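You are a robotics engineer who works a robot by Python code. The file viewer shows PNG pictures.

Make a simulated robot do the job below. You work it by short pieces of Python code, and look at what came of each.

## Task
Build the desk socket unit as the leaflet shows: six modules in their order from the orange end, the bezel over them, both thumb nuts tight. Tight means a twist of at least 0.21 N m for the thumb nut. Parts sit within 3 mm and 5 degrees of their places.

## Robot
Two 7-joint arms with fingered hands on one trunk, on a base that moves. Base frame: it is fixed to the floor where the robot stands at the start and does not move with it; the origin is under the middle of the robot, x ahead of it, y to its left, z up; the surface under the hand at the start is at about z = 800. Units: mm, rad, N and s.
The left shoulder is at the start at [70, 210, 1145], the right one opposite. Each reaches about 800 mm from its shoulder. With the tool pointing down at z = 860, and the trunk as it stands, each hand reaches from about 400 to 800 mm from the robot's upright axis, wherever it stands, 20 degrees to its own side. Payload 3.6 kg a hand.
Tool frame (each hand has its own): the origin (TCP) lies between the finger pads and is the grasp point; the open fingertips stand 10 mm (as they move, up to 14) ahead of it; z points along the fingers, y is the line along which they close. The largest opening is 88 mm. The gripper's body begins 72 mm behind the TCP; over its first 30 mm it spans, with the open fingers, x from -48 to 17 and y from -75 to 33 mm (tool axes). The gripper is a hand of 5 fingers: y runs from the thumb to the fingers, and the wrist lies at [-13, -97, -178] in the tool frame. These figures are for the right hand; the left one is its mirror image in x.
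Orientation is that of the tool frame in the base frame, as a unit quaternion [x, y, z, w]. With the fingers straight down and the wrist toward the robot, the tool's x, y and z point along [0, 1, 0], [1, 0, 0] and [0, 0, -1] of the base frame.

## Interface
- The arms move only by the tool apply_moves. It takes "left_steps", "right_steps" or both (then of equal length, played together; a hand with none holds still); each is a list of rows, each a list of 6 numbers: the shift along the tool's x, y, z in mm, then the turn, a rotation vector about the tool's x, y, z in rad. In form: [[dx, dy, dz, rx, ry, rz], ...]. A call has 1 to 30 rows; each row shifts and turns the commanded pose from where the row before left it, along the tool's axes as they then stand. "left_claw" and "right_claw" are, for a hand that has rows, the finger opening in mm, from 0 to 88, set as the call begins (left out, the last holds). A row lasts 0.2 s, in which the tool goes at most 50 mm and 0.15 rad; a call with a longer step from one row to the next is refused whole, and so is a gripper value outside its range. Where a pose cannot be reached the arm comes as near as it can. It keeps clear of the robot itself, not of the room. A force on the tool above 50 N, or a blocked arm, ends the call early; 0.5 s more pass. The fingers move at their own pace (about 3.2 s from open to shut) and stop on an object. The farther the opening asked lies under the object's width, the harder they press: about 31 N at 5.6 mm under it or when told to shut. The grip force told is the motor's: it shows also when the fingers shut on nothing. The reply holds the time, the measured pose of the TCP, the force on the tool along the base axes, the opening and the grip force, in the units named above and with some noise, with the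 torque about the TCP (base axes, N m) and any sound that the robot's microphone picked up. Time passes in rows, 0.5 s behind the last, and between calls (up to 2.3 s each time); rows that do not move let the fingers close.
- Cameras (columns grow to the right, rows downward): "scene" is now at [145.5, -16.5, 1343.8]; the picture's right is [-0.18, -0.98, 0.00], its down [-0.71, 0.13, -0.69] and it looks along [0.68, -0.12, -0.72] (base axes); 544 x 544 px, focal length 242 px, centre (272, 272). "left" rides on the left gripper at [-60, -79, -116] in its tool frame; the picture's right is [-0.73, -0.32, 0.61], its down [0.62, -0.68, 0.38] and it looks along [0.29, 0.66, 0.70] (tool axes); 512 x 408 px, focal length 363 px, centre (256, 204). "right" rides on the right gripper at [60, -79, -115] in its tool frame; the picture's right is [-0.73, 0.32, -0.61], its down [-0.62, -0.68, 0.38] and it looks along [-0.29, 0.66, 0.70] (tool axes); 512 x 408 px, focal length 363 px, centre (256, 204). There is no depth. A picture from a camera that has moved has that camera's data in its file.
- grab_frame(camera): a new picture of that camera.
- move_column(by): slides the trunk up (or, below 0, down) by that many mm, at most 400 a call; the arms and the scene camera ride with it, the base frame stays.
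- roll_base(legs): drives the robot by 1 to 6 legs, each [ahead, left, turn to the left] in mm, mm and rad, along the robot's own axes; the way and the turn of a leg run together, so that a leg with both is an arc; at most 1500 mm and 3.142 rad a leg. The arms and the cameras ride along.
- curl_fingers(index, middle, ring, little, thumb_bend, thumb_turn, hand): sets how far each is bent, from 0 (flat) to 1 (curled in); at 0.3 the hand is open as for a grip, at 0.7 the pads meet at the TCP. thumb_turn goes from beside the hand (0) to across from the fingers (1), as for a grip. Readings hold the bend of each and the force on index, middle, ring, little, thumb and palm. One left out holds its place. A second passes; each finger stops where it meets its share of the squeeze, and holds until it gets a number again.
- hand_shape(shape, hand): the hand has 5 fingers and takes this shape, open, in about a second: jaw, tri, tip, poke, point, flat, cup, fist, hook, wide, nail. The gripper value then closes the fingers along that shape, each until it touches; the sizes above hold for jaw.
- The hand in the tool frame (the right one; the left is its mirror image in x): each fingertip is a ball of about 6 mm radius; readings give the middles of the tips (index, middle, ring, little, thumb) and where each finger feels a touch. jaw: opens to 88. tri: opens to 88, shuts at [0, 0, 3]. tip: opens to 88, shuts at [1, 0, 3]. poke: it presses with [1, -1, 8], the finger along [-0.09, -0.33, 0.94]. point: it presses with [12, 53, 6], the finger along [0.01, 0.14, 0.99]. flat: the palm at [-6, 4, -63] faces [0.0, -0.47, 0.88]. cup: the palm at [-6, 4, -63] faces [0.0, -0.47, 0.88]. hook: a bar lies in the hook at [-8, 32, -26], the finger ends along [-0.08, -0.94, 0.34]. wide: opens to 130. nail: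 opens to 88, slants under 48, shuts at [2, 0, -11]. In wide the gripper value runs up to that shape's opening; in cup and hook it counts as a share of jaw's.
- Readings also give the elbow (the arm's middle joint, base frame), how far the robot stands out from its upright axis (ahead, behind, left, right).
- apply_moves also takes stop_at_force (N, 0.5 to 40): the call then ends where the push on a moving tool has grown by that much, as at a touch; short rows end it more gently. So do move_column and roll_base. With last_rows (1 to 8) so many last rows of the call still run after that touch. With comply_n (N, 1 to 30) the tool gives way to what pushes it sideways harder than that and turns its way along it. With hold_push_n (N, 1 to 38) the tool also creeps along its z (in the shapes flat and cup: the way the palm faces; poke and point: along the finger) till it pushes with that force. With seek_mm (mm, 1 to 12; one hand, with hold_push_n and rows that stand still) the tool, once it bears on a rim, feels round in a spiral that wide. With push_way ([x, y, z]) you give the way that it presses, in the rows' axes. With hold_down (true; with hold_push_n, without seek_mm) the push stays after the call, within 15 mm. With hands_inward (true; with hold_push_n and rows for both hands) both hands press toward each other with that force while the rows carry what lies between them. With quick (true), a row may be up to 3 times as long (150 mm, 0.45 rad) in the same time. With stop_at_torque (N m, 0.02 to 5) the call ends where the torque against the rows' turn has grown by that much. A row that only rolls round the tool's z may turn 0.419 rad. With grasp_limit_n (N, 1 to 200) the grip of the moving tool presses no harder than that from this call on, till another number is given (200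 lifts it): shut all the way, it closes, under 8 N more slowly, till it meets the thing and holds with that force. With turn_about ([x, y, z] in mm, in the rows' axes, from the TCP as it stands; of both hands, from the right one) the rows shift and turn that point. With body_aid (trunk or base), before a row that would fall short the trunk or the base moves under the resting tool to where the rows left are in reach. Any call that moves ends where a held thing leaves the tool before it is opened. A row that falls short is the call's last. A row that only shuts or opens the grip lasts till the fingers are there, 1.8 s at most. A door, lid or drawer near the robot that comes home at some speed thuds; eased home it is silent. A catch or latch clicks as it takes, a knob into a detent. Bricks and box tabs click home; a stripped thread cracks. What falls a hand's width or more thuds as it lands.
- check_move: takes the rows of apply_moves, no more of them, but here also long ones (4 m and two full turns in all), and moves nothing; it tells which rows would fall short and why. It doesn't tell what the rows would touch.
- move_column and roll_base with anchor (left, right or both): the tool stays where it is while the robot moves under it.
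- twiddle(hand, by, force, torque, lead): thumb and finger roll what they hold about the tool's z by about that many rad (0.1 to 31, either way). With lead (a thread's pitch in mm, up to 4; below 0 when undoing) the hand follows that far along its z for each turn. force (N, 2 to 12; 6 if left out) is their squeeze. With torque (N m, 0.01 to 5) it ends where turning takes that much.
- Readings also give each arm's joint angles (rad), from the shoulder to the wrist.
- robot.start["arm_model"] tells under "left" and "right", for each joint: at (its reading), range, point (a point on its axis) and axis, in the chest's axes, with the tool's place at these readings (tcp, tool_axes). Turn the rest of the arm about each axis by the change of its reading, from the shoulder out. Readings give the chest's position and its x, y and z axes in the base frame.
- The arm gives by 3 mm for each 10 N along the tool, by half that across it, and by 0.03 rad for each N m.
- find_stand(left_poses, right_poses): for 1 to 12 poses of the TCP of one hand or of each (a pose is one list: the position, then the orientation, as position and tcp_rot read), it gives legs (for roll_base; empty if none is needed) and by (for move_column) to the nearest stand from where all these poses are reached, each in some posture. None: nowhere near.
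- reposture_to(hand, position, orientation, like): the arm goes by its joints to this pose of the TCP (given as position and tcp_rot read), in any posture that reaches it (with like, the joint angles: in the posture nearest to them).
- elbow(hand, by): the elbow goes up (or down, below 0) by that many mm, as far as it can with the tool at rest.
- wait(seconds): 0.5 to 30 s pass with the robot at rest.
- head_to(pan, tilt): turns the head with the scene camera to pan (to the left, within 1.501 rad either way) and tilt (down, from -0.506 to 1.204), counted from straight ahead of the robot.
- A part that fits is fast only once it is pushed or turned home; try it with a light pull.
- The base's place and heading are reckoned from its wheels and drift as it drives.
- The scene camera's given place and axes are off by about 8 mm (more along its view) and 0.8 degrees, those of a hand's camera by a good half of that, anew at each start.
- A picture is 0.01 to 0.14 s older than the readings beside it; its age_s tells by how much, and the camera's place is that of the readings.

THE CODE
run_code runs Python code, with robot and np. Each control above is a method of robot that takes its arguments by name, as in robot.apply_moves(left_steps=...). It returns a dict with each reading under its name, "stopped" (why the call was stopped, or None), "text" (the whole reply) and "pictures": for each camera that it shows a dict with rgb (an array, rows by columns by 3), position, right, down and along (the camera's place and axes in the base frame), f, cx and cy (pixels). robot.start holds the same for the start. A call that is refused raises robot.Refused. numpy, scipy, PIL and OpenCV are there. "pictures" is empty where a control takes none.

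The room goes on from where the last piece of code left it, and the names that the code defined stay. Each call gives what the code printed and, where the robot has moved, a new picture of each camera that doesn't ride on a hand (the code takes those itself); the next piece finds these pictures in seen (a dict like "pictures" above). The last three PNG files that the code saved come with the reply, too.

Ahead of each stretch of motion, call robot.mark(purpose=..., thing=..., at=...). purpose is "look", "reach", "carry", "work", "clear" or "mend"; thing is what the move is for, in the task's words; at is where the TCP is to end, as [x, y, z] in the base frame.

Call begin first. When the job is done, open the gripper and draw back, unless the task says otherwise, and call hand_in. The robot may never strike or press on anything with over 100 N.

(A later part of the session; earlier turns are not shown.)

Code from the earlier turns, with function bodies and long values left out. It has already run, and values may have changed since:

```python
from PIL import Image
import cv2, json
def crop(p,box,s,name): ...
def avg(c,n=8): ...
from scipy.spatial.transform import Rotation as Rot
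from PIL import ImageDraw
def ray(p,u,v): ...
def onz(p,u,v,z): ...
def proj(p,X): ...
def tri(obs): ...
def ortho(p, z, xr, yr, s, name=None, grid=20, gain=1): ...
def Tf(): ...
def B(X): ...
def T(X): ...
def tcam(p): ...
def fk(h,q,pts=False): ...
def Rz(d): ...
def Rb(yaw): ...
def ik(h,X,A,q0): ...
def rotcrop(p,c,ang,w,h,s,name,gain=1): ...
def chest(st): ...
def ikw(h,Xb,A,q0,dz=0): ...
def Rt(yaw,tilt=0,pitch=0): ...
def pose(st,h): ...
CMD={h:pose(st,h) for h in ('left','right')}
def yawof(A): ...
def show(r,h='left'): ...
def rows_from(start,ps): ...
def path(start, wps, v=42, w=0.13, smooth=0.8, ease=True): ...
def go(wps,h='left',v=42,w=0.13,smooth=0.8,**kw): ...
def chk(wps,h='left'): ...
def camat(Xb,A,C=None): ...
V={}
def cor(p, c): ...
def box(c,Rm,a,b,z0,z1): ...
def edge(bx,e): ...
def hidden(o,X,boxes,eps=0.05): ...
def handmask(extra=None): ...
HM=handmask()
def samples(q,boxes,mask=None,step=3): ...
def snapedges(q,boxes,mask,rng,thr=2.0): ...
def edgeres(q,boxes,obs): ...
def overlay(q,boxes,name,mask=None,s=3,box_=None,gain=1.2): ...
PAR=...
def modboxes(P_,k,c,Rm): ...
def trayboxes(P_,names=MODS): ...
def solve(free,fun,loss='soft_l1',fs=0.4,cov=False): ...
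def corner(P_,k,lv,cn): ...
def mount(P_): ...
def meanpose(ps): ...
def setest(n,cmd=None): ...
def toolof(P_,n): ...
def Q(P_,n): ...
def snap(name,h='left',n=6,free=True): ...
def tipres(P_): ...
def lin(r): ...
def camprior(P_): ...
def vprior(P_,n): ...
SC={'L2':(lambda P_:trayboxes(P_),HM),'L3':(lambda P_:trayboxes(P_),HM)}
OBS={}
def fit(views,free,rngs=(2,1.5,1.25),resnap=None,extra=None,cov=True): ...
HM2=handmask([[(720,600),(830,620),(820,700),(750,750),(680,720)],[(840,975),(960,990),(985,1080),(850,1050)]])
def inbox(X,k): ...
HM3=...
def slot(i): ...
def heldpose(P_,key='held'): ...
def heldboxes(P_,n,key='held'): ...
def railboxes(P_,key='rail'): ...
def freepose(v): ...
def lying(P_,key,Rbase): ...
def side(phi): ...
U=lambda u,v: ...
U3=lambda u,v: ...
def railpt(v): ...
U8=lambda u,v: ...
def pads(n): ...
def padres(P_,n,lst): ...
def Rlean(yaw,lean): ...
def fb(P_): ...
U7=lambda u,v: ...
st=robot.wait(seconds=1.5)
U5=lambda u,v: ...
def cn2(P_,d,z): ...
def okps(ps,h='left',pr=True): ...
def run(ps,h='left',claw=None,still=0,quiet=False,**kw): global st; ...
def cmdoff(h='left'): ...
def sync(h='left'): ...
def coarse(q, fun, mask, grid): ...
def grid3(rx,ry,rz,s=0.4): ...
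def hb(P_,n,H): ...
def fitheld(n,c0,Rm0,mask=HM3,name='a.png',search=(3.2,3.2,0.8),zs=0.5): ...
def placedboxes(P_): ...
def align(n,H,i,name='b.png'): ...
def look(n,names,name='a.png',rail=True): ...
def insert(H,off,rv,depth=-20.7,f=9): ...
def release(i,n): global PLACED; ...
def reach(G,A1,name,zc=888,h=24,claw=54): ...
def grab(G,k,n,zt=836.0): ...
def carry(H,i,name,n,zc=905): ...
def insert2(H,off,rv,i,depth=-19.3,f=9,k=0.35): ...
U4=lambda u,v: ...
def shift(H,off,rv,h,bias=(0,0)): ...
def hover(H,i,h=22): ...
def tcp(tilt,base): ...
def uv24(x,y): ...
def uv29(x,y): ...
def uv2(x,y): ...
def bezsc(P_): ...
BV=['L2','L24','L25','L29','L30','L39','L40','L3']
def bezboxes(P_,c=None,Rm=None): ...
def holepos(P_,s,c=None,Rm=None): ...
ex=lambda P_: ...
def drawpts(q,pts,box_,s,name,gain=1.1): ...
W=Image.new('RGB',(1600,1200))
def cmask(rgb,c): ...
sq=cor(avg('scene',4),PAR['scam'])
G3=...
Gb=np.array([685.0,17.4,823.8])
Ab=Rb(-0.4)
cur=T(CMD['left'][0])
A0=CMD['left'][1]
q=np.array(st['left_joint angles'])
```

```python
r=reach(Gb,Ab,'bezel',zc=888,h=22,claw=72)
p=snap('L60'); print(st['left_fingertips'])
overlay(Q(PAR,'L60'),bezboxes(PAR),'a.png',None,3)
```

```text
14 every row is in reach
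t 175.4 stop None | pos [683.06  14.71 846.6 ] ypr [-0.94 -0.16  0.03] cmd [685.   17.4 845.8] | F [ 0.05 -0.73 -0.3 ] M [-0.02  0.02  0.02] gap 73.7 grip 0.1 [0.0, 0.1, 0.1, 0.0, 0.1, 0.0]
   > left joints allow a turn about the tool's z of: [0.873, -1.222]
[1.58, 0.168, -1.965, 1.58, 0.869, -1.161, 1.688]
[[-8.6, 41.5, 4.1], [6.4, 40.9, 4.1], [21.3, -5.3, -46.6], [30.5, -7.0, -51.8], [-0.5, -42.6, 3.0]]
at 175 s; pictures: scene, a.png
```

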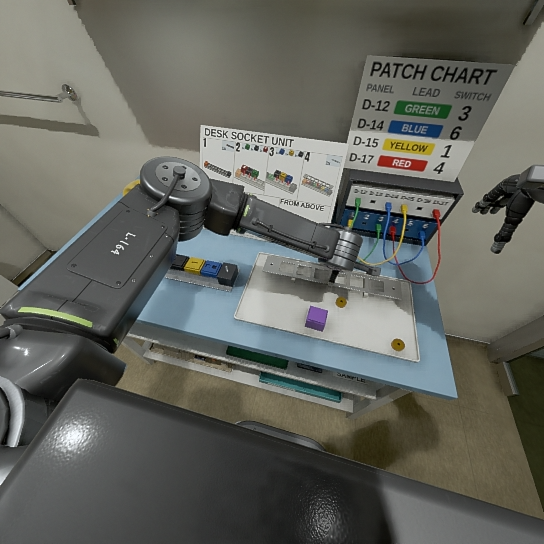

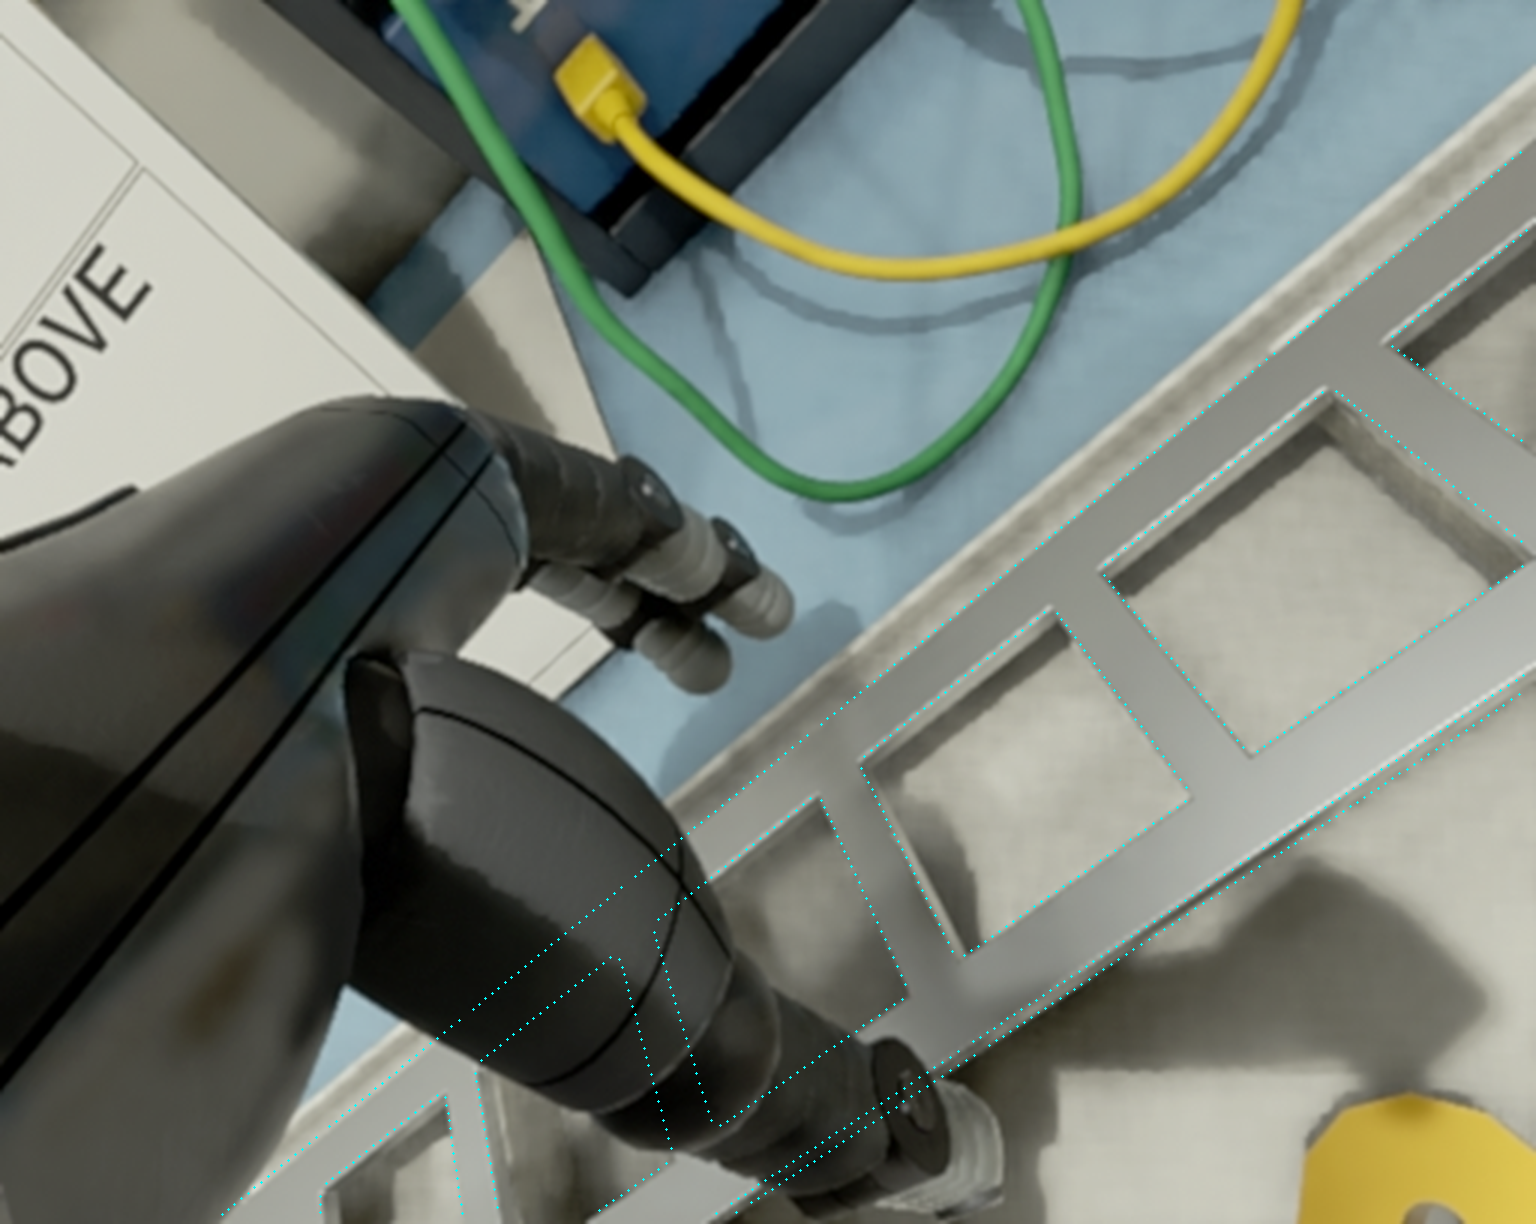

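```python
HM4=handmask([[(480,400),(660,445),(770,520),(805,610),(740,700),(690,705),(610,650)],[(860,1020),(1010,1090),(1015,1224),(700,1224)]])
m=HM4.astype(np.uint8); HM4=m>0
n='L60'; SC[n]=(lambda P_:bezboxes(P_),HM4); BV2=BV+[n]
fit(BV2,['bez','bdim']+['d'+k for k in BV2],rngs=(2.5,1.5,1),resnap=[n],extra=ex)
X,A=toolof(PAR,n); print(X,yawof(Tf()@A),T(CMD['left'][0]))
print('bezel in tool',A.T@(PAR['bez'][:3]-X))
```

```text
bez [683.59  17.1  824.35  -0.37] +- [0.21 0.18 0.27 0.04]
bdim [ 57.64 372.61   4.46  36.58  39.9   48.87 166.73] +- [0.09 0.5  0.07 0.06 0.06 0.07 0.24]
dL2 [ 0.13  0.16  0.21  0.56 -1.05  0.04] +- [0.31 0.32 0.35 0.9  1.26 0.86]
dL24 [-0.1  -0.3  -0.22  0.38 -1.   -0.53] +- [0.21 0.2  0.23 1.4  1.46 0.91]
dL25 [ 0.02 -0.14  0.14  1.12  0.1   2.06] +- [0.21 0.19 0.21 1.39 1.36 0.9 ]
dL29 [ 0.12  0.   -0.24 -0.98  1.86  0.95] +- [0.19 0.2  0.27 1.27 1.52 0.89]
dL30 [ 0.58 -0.26 -0.51 -2.7   1.14  2.29] +- [0.19 0.21 0.27 1.27 1.35 0.91]
dL39 [-0.68  1.17  0.16  0.8  -2.46  0.44] +- [0.34 0.33 0.33 1.19 1.39 1.26]
dL40 [-0.24  0.26 -0.19 -1.01 -3.67  1.21] +- [0.32 0.29 0.3  1.13 1.41 1.32]
dL3 [ 0.11 -0.31  0.17  0.62 -0.56 -0.98] +- [0.3  0.28 0.35 1.05 1.33 1.12]
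dL60 [ 0.02 -0.25  0.47  0.22  1.1  -3.56] +- [0.18 0.21 0.2  0.66 1.28 0.81]
n 3968 median 0.20194240356467588 rms 0.5017789850661846
[683.69  15.78 846.86] [-1.03 -0.03  0.02] [685.   17.4 845.8]
bezel in tool [ 1.31 -0.14 22.51]
at 175 s; pictures: none, as the robot has not moved
```

```python
cur=T(CMD['left'][0]); Gb=cur+[1.0,1.6,-23.0]; Ab=Rb(0.15)
robot.mark(purpose="reach",thing="bezel",at=list(B(Gb)))
r=go([(Gb,Ab)],v=9,claw=66)
n='L61'; snap(n); SC[n]=(lambda P_:bezboxes(P_),HM4)
def fitview(n,mask,scf,w=0.4,rngs=(2.5,1.5,1),g=(2.8,2.8,1.6)):
    SC[n]=(scf,mask)
    if g: d=coarse(Q(PAR,n),lambda:scf(PAR),mask,grid3(*g)); PAR['d'+n][:3]-=d
    for rng in rngs:
        OBS[n]=snapedges(Q(PAR,n),scf(PAR),mask,rng)
        solve(['d'+n],lambda P_:np.r_[edgeres(Q(P_,n),scf(P_),OBS[n])*2,vprior(P_,n)*w],fs=0.6,cov=rng==rngs[-1])
    return toolof(PAR,n)
X,A=fitview(n,HM4,bezboxes); print(X,yawof(Tf()@A),'bezel in tool',A.T@(PAR['bez'][:3]-X),st['left_fingertips'])
overlay(Q(PAR,n),bezboxes(PAR),'a.png',HM4,3)
```

```text
t 176.8 stop None | pos [684.51  20.98 820.4 ] ypr [-0.52  0.06  0.32] cmd [686.   19.  822.8] | F [-0.57  0.11  0.  ] M [-0.01 -0.    0.02] gap 67.2 grip 0.0 [0.1, 0.1, 0.1, 0.1, 0.1, 0.1]
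   > left joints allow a turn about the tool's z of: [0.873, -1.222]
dL61 [-0.57  0.59  0.54 -1.54  2.53 -2.64] +- [0.04 0.03 0.06 0.62 1.31 0.48]
n 732 median 0.39020251003665984 rms 0.6302545611096433
[684.36  21.06 821.85] [-0.5   0.16  0.06] bezel in tool [-3.97 -0.75 -2.5 ] [[-8.6, 37.9, 3.5], [7.4, 39.0, 4.1], [21.6, -5.7, -47.1], [30.5, -6.5, -51.9], [0.3, -37.9, 2.5]]
at 177 s; pictures: scene, a.png
```

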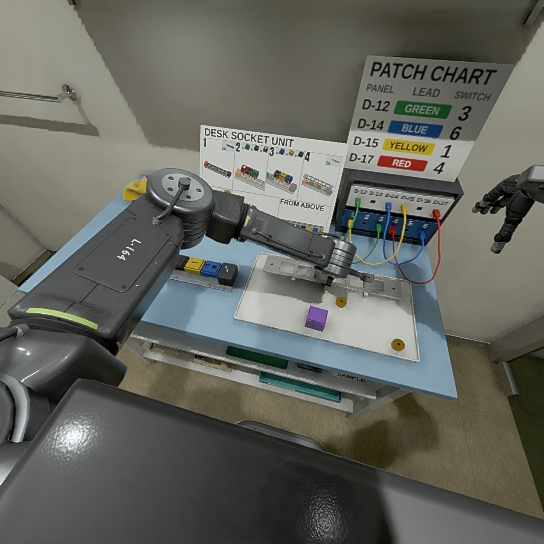

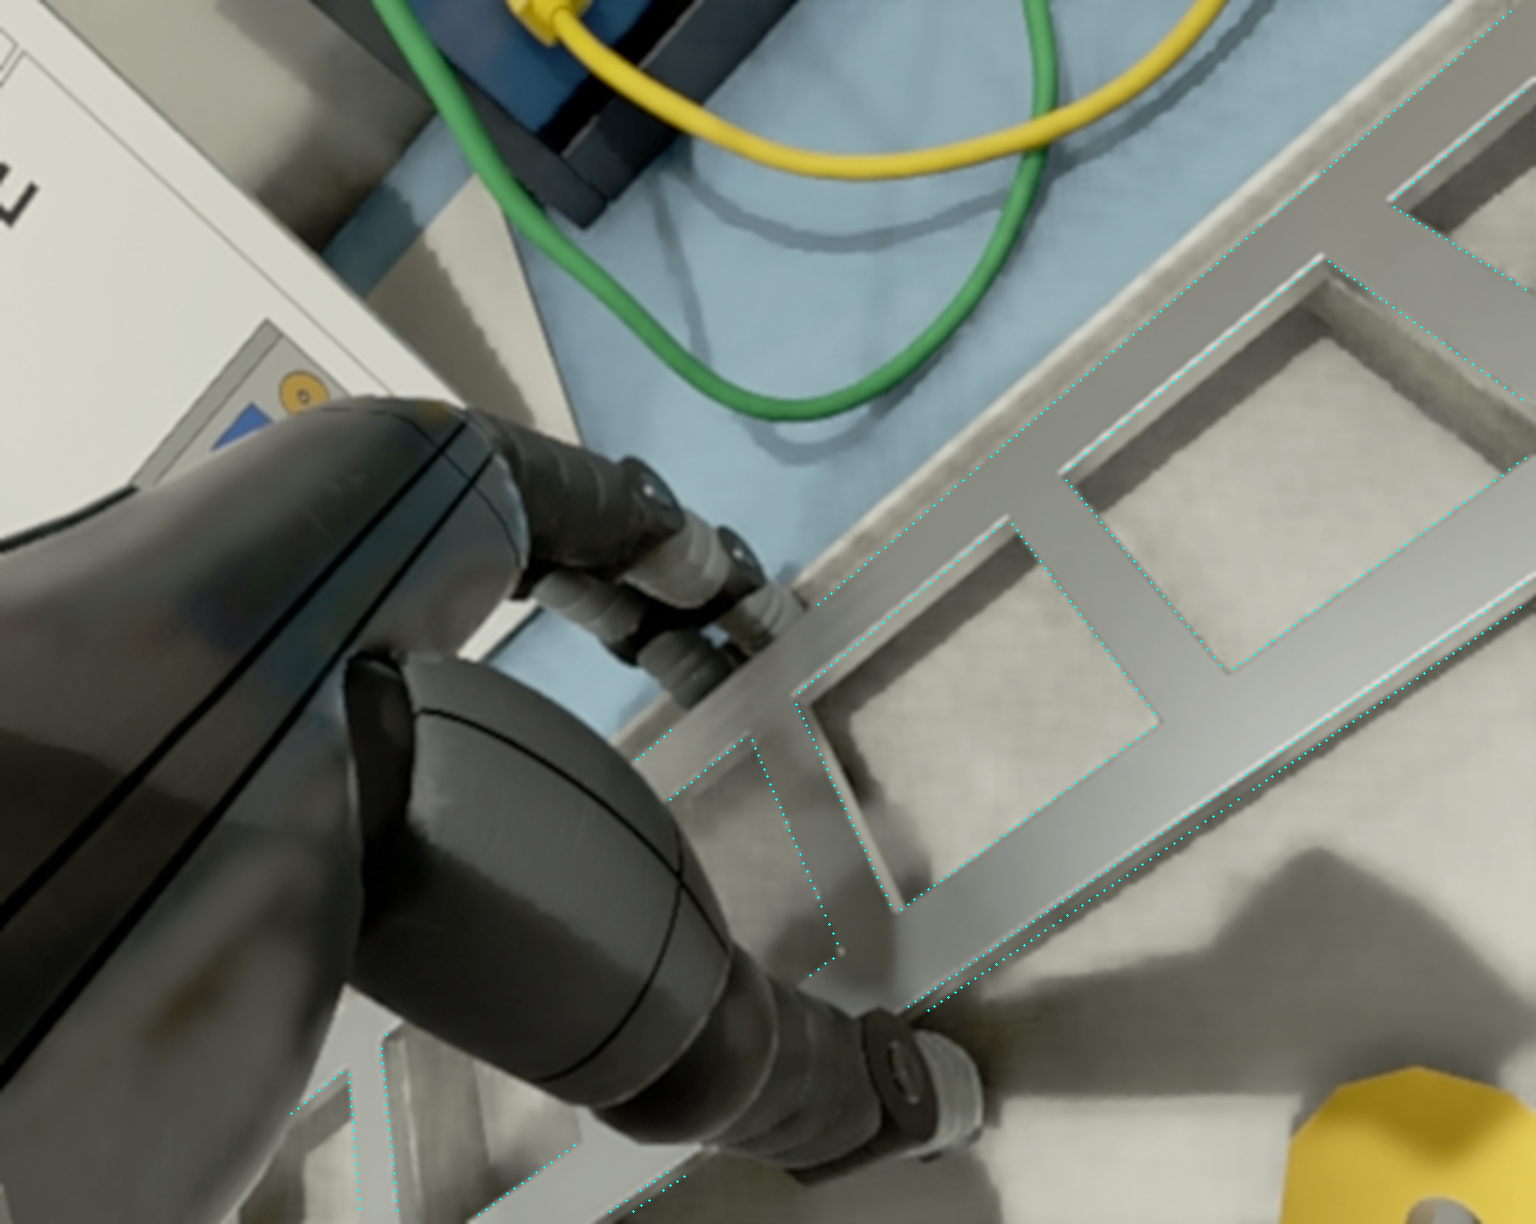

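```python
cur=T(CMD['left'][0]); Gb=cur+[0.3,-1.6,0.6]
robot.mark(purpose="reach",thing="bezel",at=list(B(Gb)))
r=run([(B(Gb),Ab)],claw=0,still=6,grasp_limit_n=12)
n='L62'; snap(n); print(st['left_fingertips'])
X,A=fitview(n,HM4,bezboxes,w=0.1); print(X,yawof(Tf()@A),'bezel in tool',A.T@(PAR['bez'][:3]-X))
overlay(Q(PAR,n),bezboxes(PAR),'a.png',HM4,3)
```

```text
t 178.8 stop None | pos [685.51  19.11 822.6 ] ypr [-0.52  0.06  0.32] cmd [686.3  17.4 823.4] | F [ 0.23 -0.34 -0.6 ] M [ 0.03  0.01 -0.01] gap 42.9 grip 11.5 [8.4, 3.1, 0.0, 0.0, 12.0, 0.0]
   > left_mean force: [-0.01, -0.33, 0.0]
   > left_touch: [[-9.6, 30.2, -8.9], [7.4, 30.3, -9.0], -, -, [0.8, -26.2, 1.7]]
   > right_mean force: [-0.08, -0.21, -0.01]
   > left joints allow a turn about the tool's z of: [0.873, -1.222]
[[-8.7, 27.7, 2.5], [6.9, 22.5, 3.1], [21.5, -6.0, -52.7], [30.8, -5.8, -58.0], [0.6, -30.1, 2.6]]
dL62 [-1.42  0.83 -0.46 10.91  6.29  2.61] +- [0.09 0.04 0.11 1.04 3.81 1.13]
n 306 median 0.3390088407855555 rms 0.7120339427487304
[684.31  19.33 822.57] [-0.21  0.36  0.78] bezel in tool [-2.21 -0.72 -1.8 ]
at 179 s; pictures: scene, a.png
```

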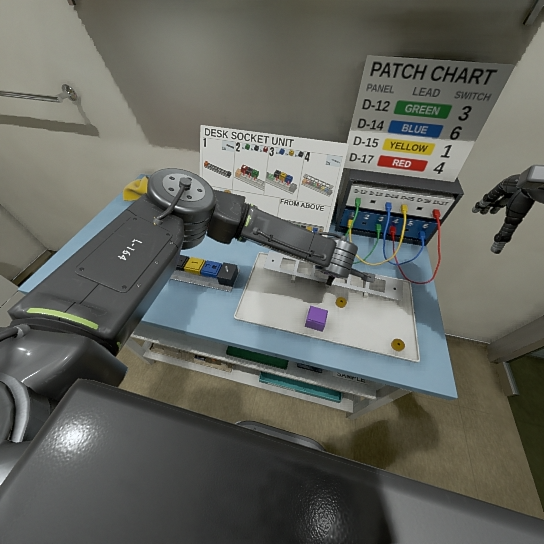

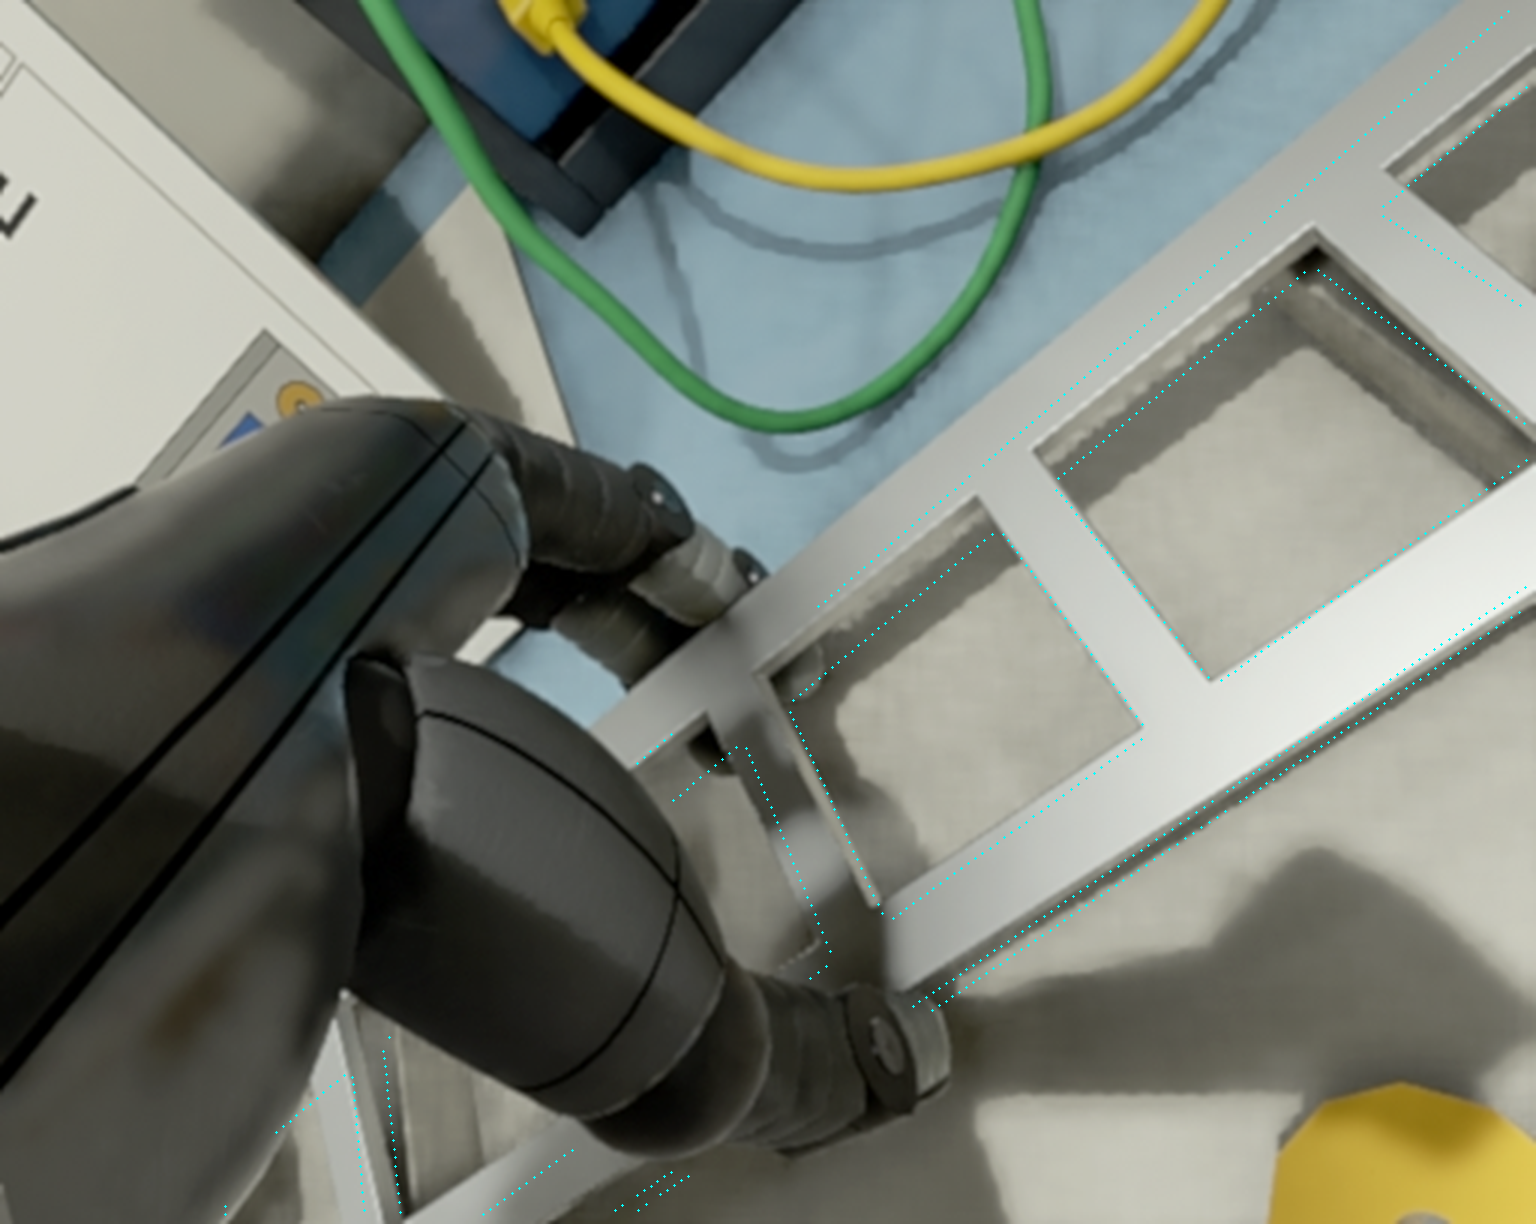

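```python
cur=T(CMD['left'][0]); Gb=cur+[0,-0.8,2.6]
robot.mark(purpose="mend",thing="bezel",at=list(B(Gb)))
r=run([CMD['left']]*3+[(B((Gb+cur)/2),Ab),(B(Gb),Ab)],claw=62)
n='L63'; snap(n); print(st['left_fingertips'])
overlay(Q(PAR,n),bezboxes(PAR),'a.png',HM4,3)
```

```text
t 181.2 stop None | pos [684.31  17.72 826.1 ] ypr [-0.52  0.06  0.32] cmd [686.3  16.6 826. ] | F [-0.69 -0.15  0.4 ] M [-0.01  0.01 -0.01] gap 61.9 grip 0.0 [0.0, 0.0, 0.0, 0.0, 0.0, 0.1]
   > left joints allow a turn about the tool's z of: [0.873, -1.222]
[[-8.3, 38.3, 2.9], [8.0, 37.0, 2.3], [19.1, -5.4, -47.0], [30.4, -6.5, -51.6], [0.5, -38.0, 2.5]]
at 181 s; pictures: scene, a.png
```

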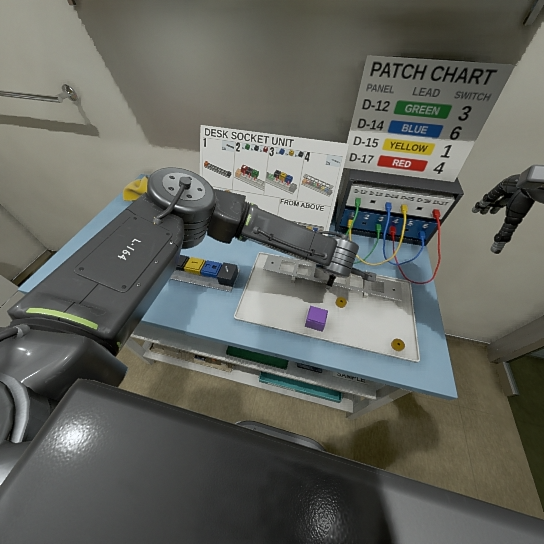

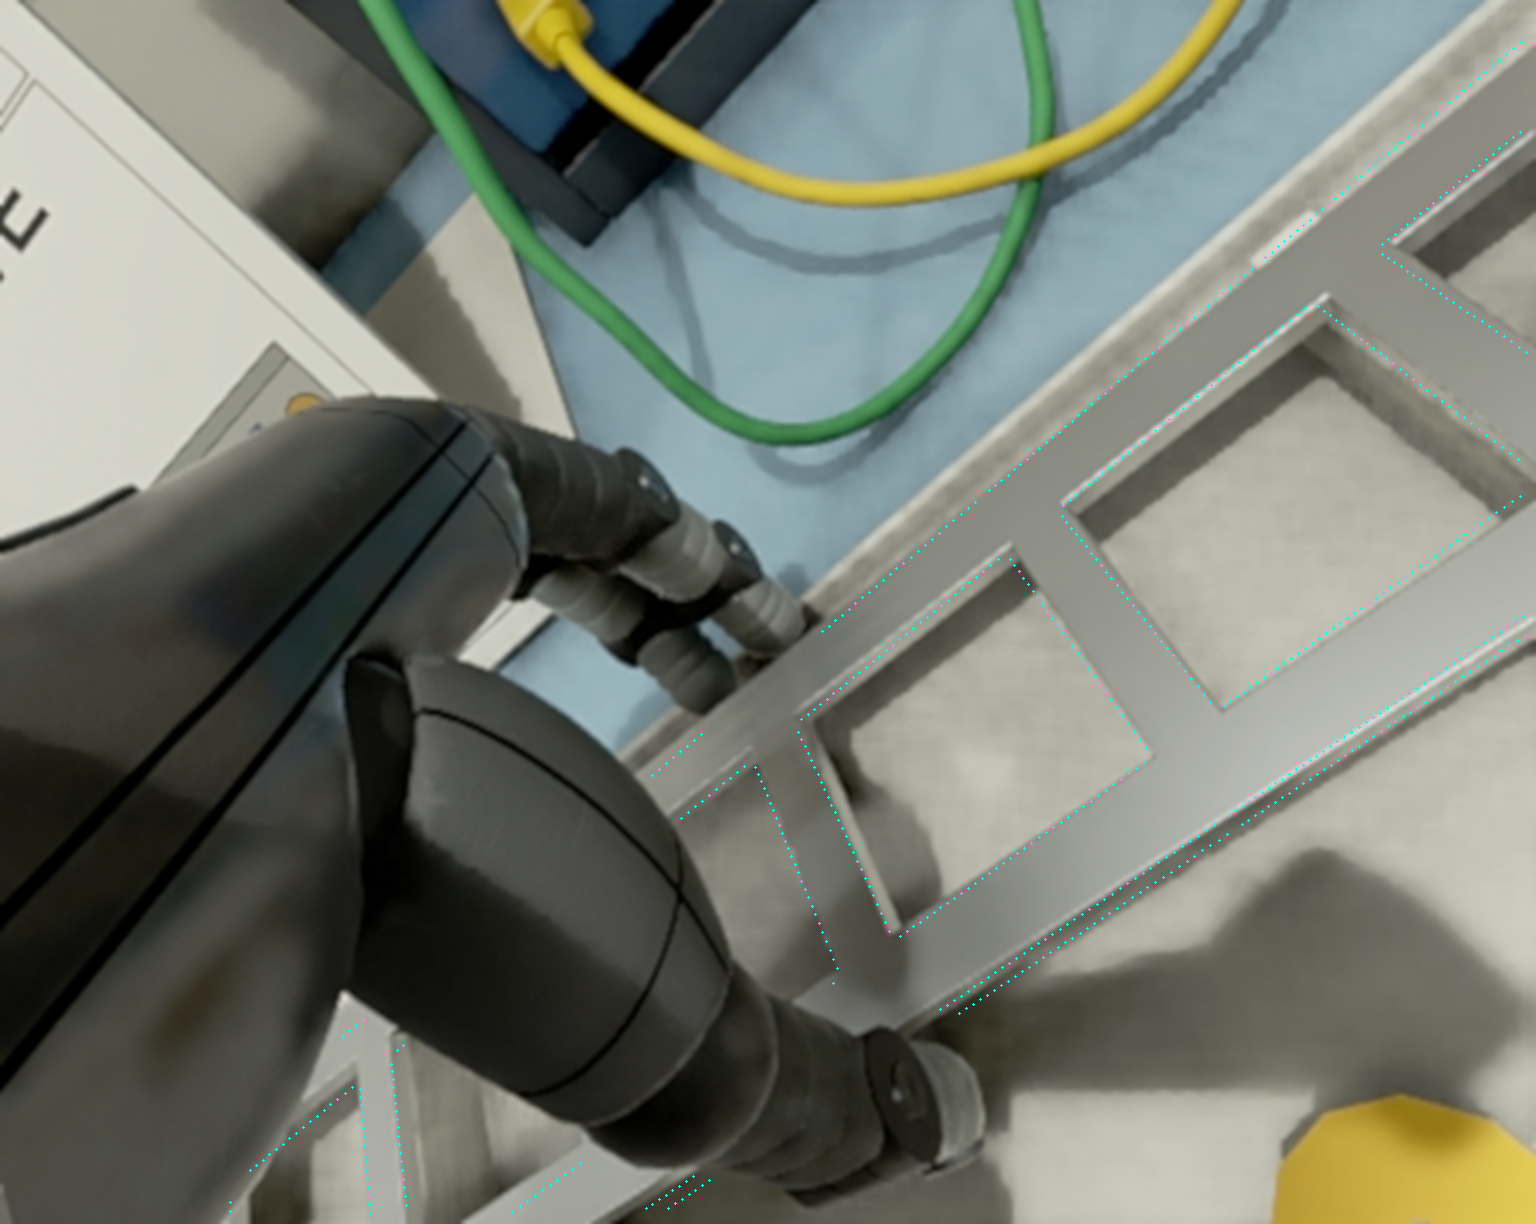

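```python
RM0=np.array([[0,1,0],[1,0,0],[0,0,-1.]])
def hbpose(v): return v[:3],Rot.from_rotvec(np.radians(v[3:])).as_matrix()@RM0
def hbez(P_): return bezboxes(P_,*hbpose(P_['hb']))
def qtool(n): q=camat(np.zeros(3),np.eye(3),mount(PAR)); q['rgb']=V[n]['rgb']; return q
def fitbez(n,mask,inits,name='a.png'):
    q=qtool(n); best=None
    for v in inits:
        PAR['hb']=np.array(v,float)
        for rng in (5,3,2,1.25,1):
            o=snapedges(q,hbez(PAR),mask,rng)
            solve(['hb'],lambda P_:edgeres(q,hbez(P_),o)*2,fs=0.6)
        e=edgeres(q,hbez(PAR),[(k,e,u,np.ones(len(w))) for k,e,u,w in o]); sc=(np.abs(e)<0.4).sum()
        if best is None or sc>best[0]: best=(sc,PAR['hb'].copy(),len(e))
    PAR['hb']=best[1]; print('bezel in tool',best)
    if name: overlay(q,hbez(PAR),name,mask,3)
    return best[1]
fitbez('L63',HM4,[[-0.5,-0.5,1.5,0,0,-1],[-0.5,-0.5,1.5,0,0,0],[-0.5,-0.5,1.5,0,0,1]])
th=np.linspace(0,2*np.pi,40); q=qtool('L63')
def ring(c,r):
    d=c-q['position']; d/=np.linalg.norm(d); a=np.cross(d,[0,0,1]); a/=np.linalg.norm(a); b=np.cross(d,a); return c+r*(np.cos(th)[:,None]*a+np.sin(th)[:,None]*b)
drawpts(q,[(ring(np.array(t_),5),(255,0,0)) for t_ in np.array(st['left_fingertips'])[[0,1,4]]],(180,150,360,408),5,'b.png',1.5)
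```

```text
bezel in tool (np.int64(465), array([-1.3 , -0.78,  0.94, -0.1 , -0.09,  1.45]), 634)
at 181 s; pictures: a.png, b.png
```

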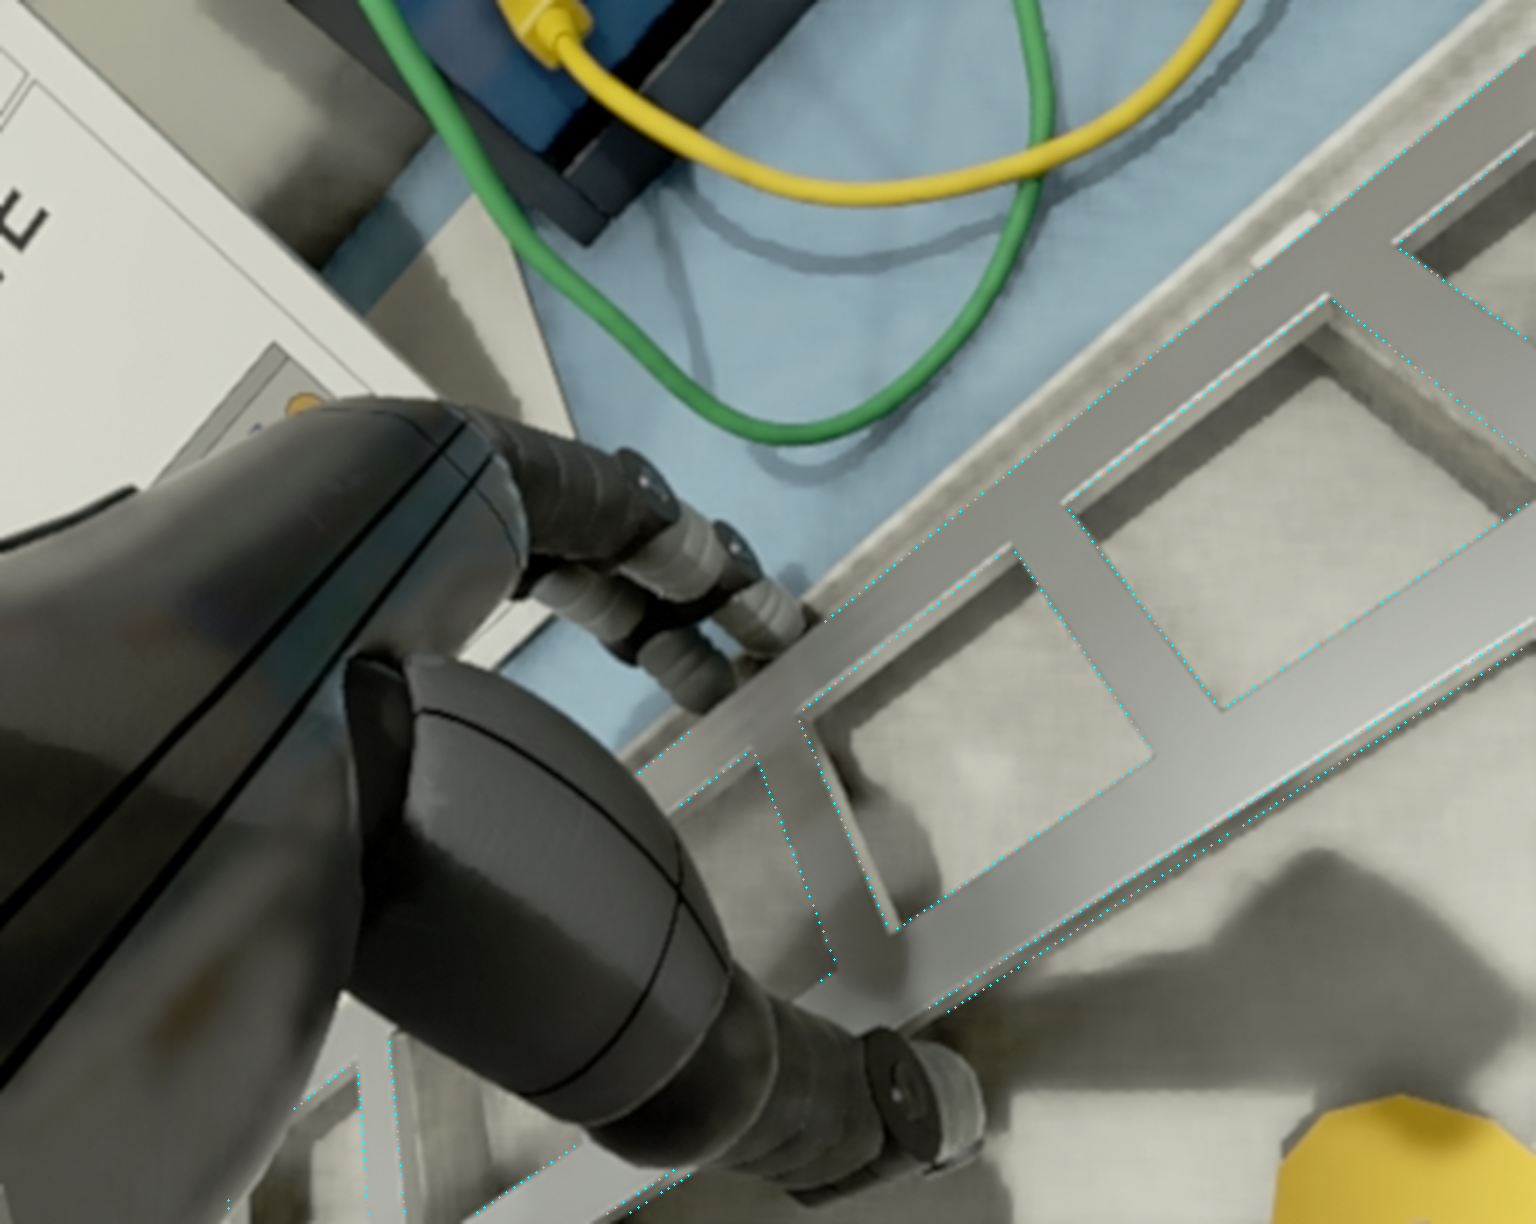

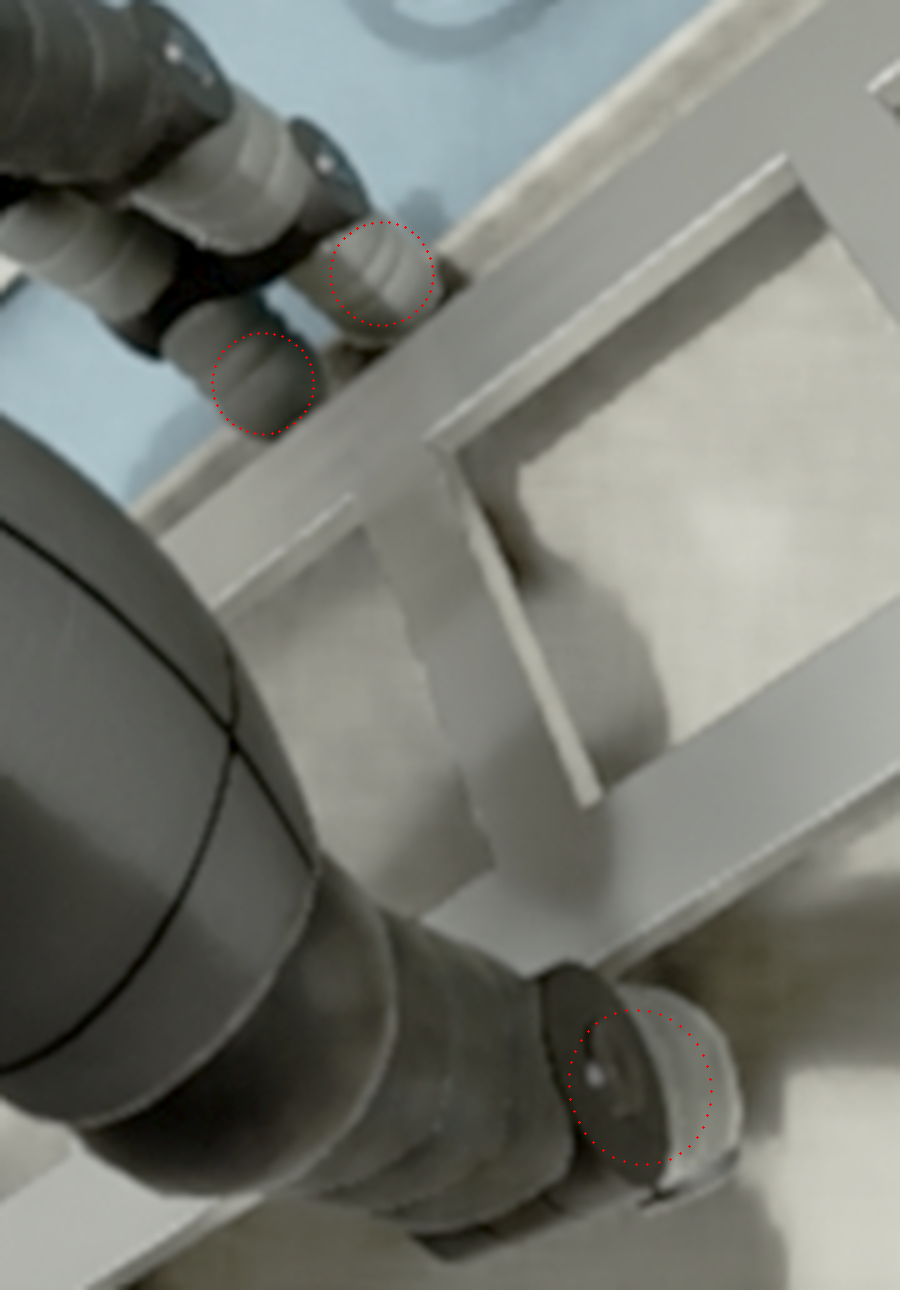

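```python
robot.mark(purpose="reach",thing="bezel",at=list(CMD['left'][0]))
r=run([],claw=0,still=1,grasp_limit_n=7.8)
n='L64'; snap(n); print(st['left_fingertips'])
fitbez(n,HM4,[PAR['hb'],[-1,-1.5,1,0,0,0],[-1,-1.5,1,0,0,-2],[-1,-1.5,1,0,0,3]])
```

```text
t 182.6 stop None | pos [684.28  17.81 825.9 ] ypr [-0.52  0.06  0.32] cmd [686.3  16.6 826. ] | F [-0.22  0.03 -0.1 ] M [-0.01 -0.01  0.03] gap 52.1 grip 7.8 [4.4, 3.2, 0.0, 0.0, 7.5, 0.0]
   > left_mean force: [0.22, 0.14, -0.06]
   > left_touch: [[-7.2, 28.0, 2.8], [6.4, 27.6, 3.0], -, -, [-0.2, -29.3, 2.3]]
   > right_mean force: [-0.15, -0.16, -0.19]
   > left joints allow a turn about the tool's z of: [0.873, -1.222]
[[-7.8, 31.9, 2.8], [7.0, 31.7, 2.6], [21.1, -5.8, -51.5], [29.5, -6.1, -57.2], [-0.4, -34.3, 1.7]]
bezel in tool (np.int64(492), array([-1.49, -1.38,  0.71, -0.05, -0.11,  1.51]), 609)
at 183 s; pictures: scene, a.png
```

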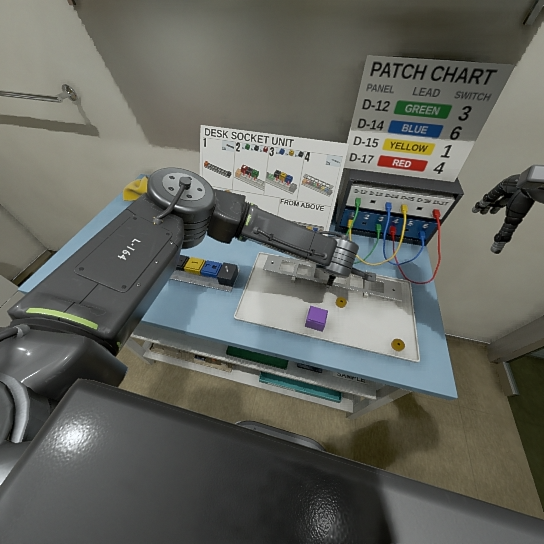

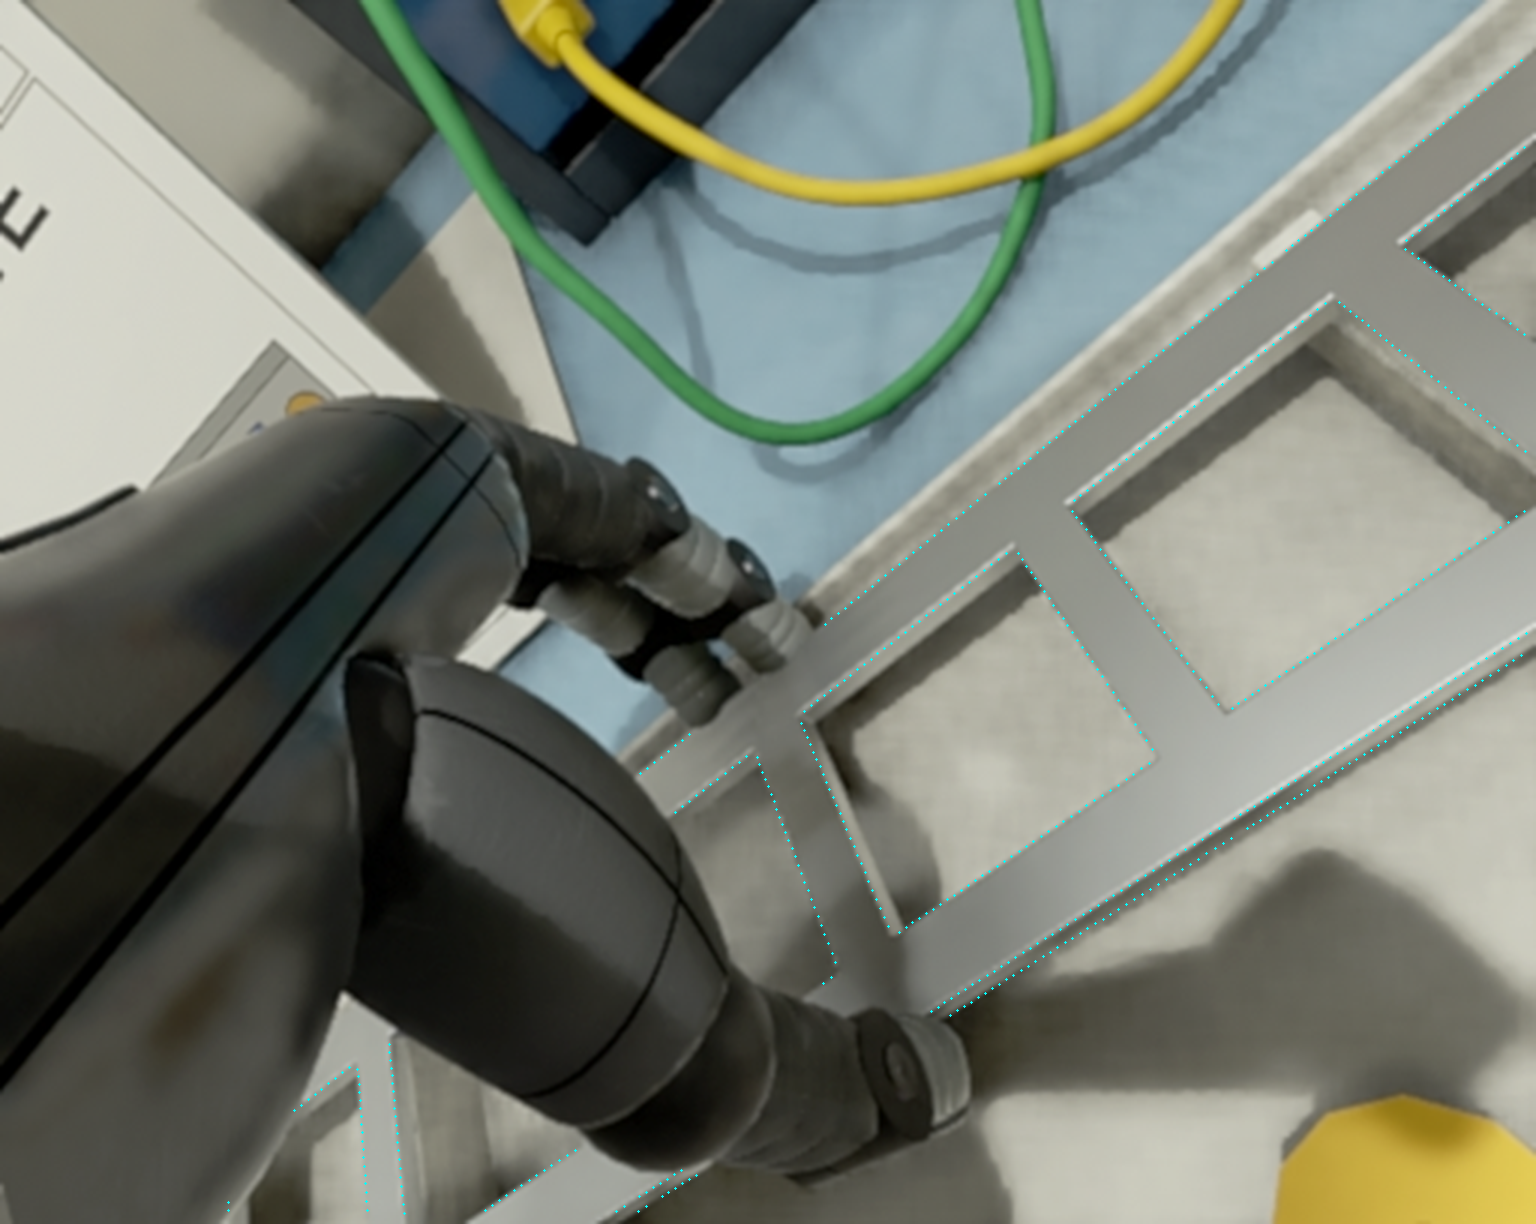

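```python
cur=T(CMD['left'][0])
robot.mark(purpose="carry",thing="bezel",at=list(B(np.array([619.3,459.5,849.3]))))
r=go([(cur+[0,0,14],Ab)],v=6)
n='L65'; snap(n); print(st['left_fingertips'])
h0=PAR['hb'].copy()
fitbez(n,HM4,[h0,h0+[0,0,0,0,0,2],h0+[0,0,0,0,0,-2],h0+[0,0,0,0,2,0],h0+[0,0,0,0,-2,0]])
```

```text
t 183.8 stop None | pos [682.87  16.98 838.7 ] ypr [-0.11  0.03  0.16] cmd [686.3  16.6 840. ] | F [-1.13  0.76 -1.  ] M [0.01 0.   0.03] gap 52.1 grip 7.8 [4.1, 3.3, 0.0, 0.0, 7.6, 0.0]
   > left_touch: [[-6.9, 27.7, 3.0], [6.9, 28.1, 2.8], -, -, [0.3, -29.5, 1.5]]
   > left joints allow a turn about the tool's z of: [0.873, -1.222]
[[-6.5, 31.5, 2.4], [7.0, 31.7, 2.6], [20.8, -3.4, -55.0], [30.7, -5.2, -58.8], [-0.4, -34.3, 1.7]]
bezel in tool (np.int64(499), array([-1.53, -1.3 ,  1.1 ,  0.51,  0.24,  1.32]), 587)
at 184 s; pictures: scene, a.png
```

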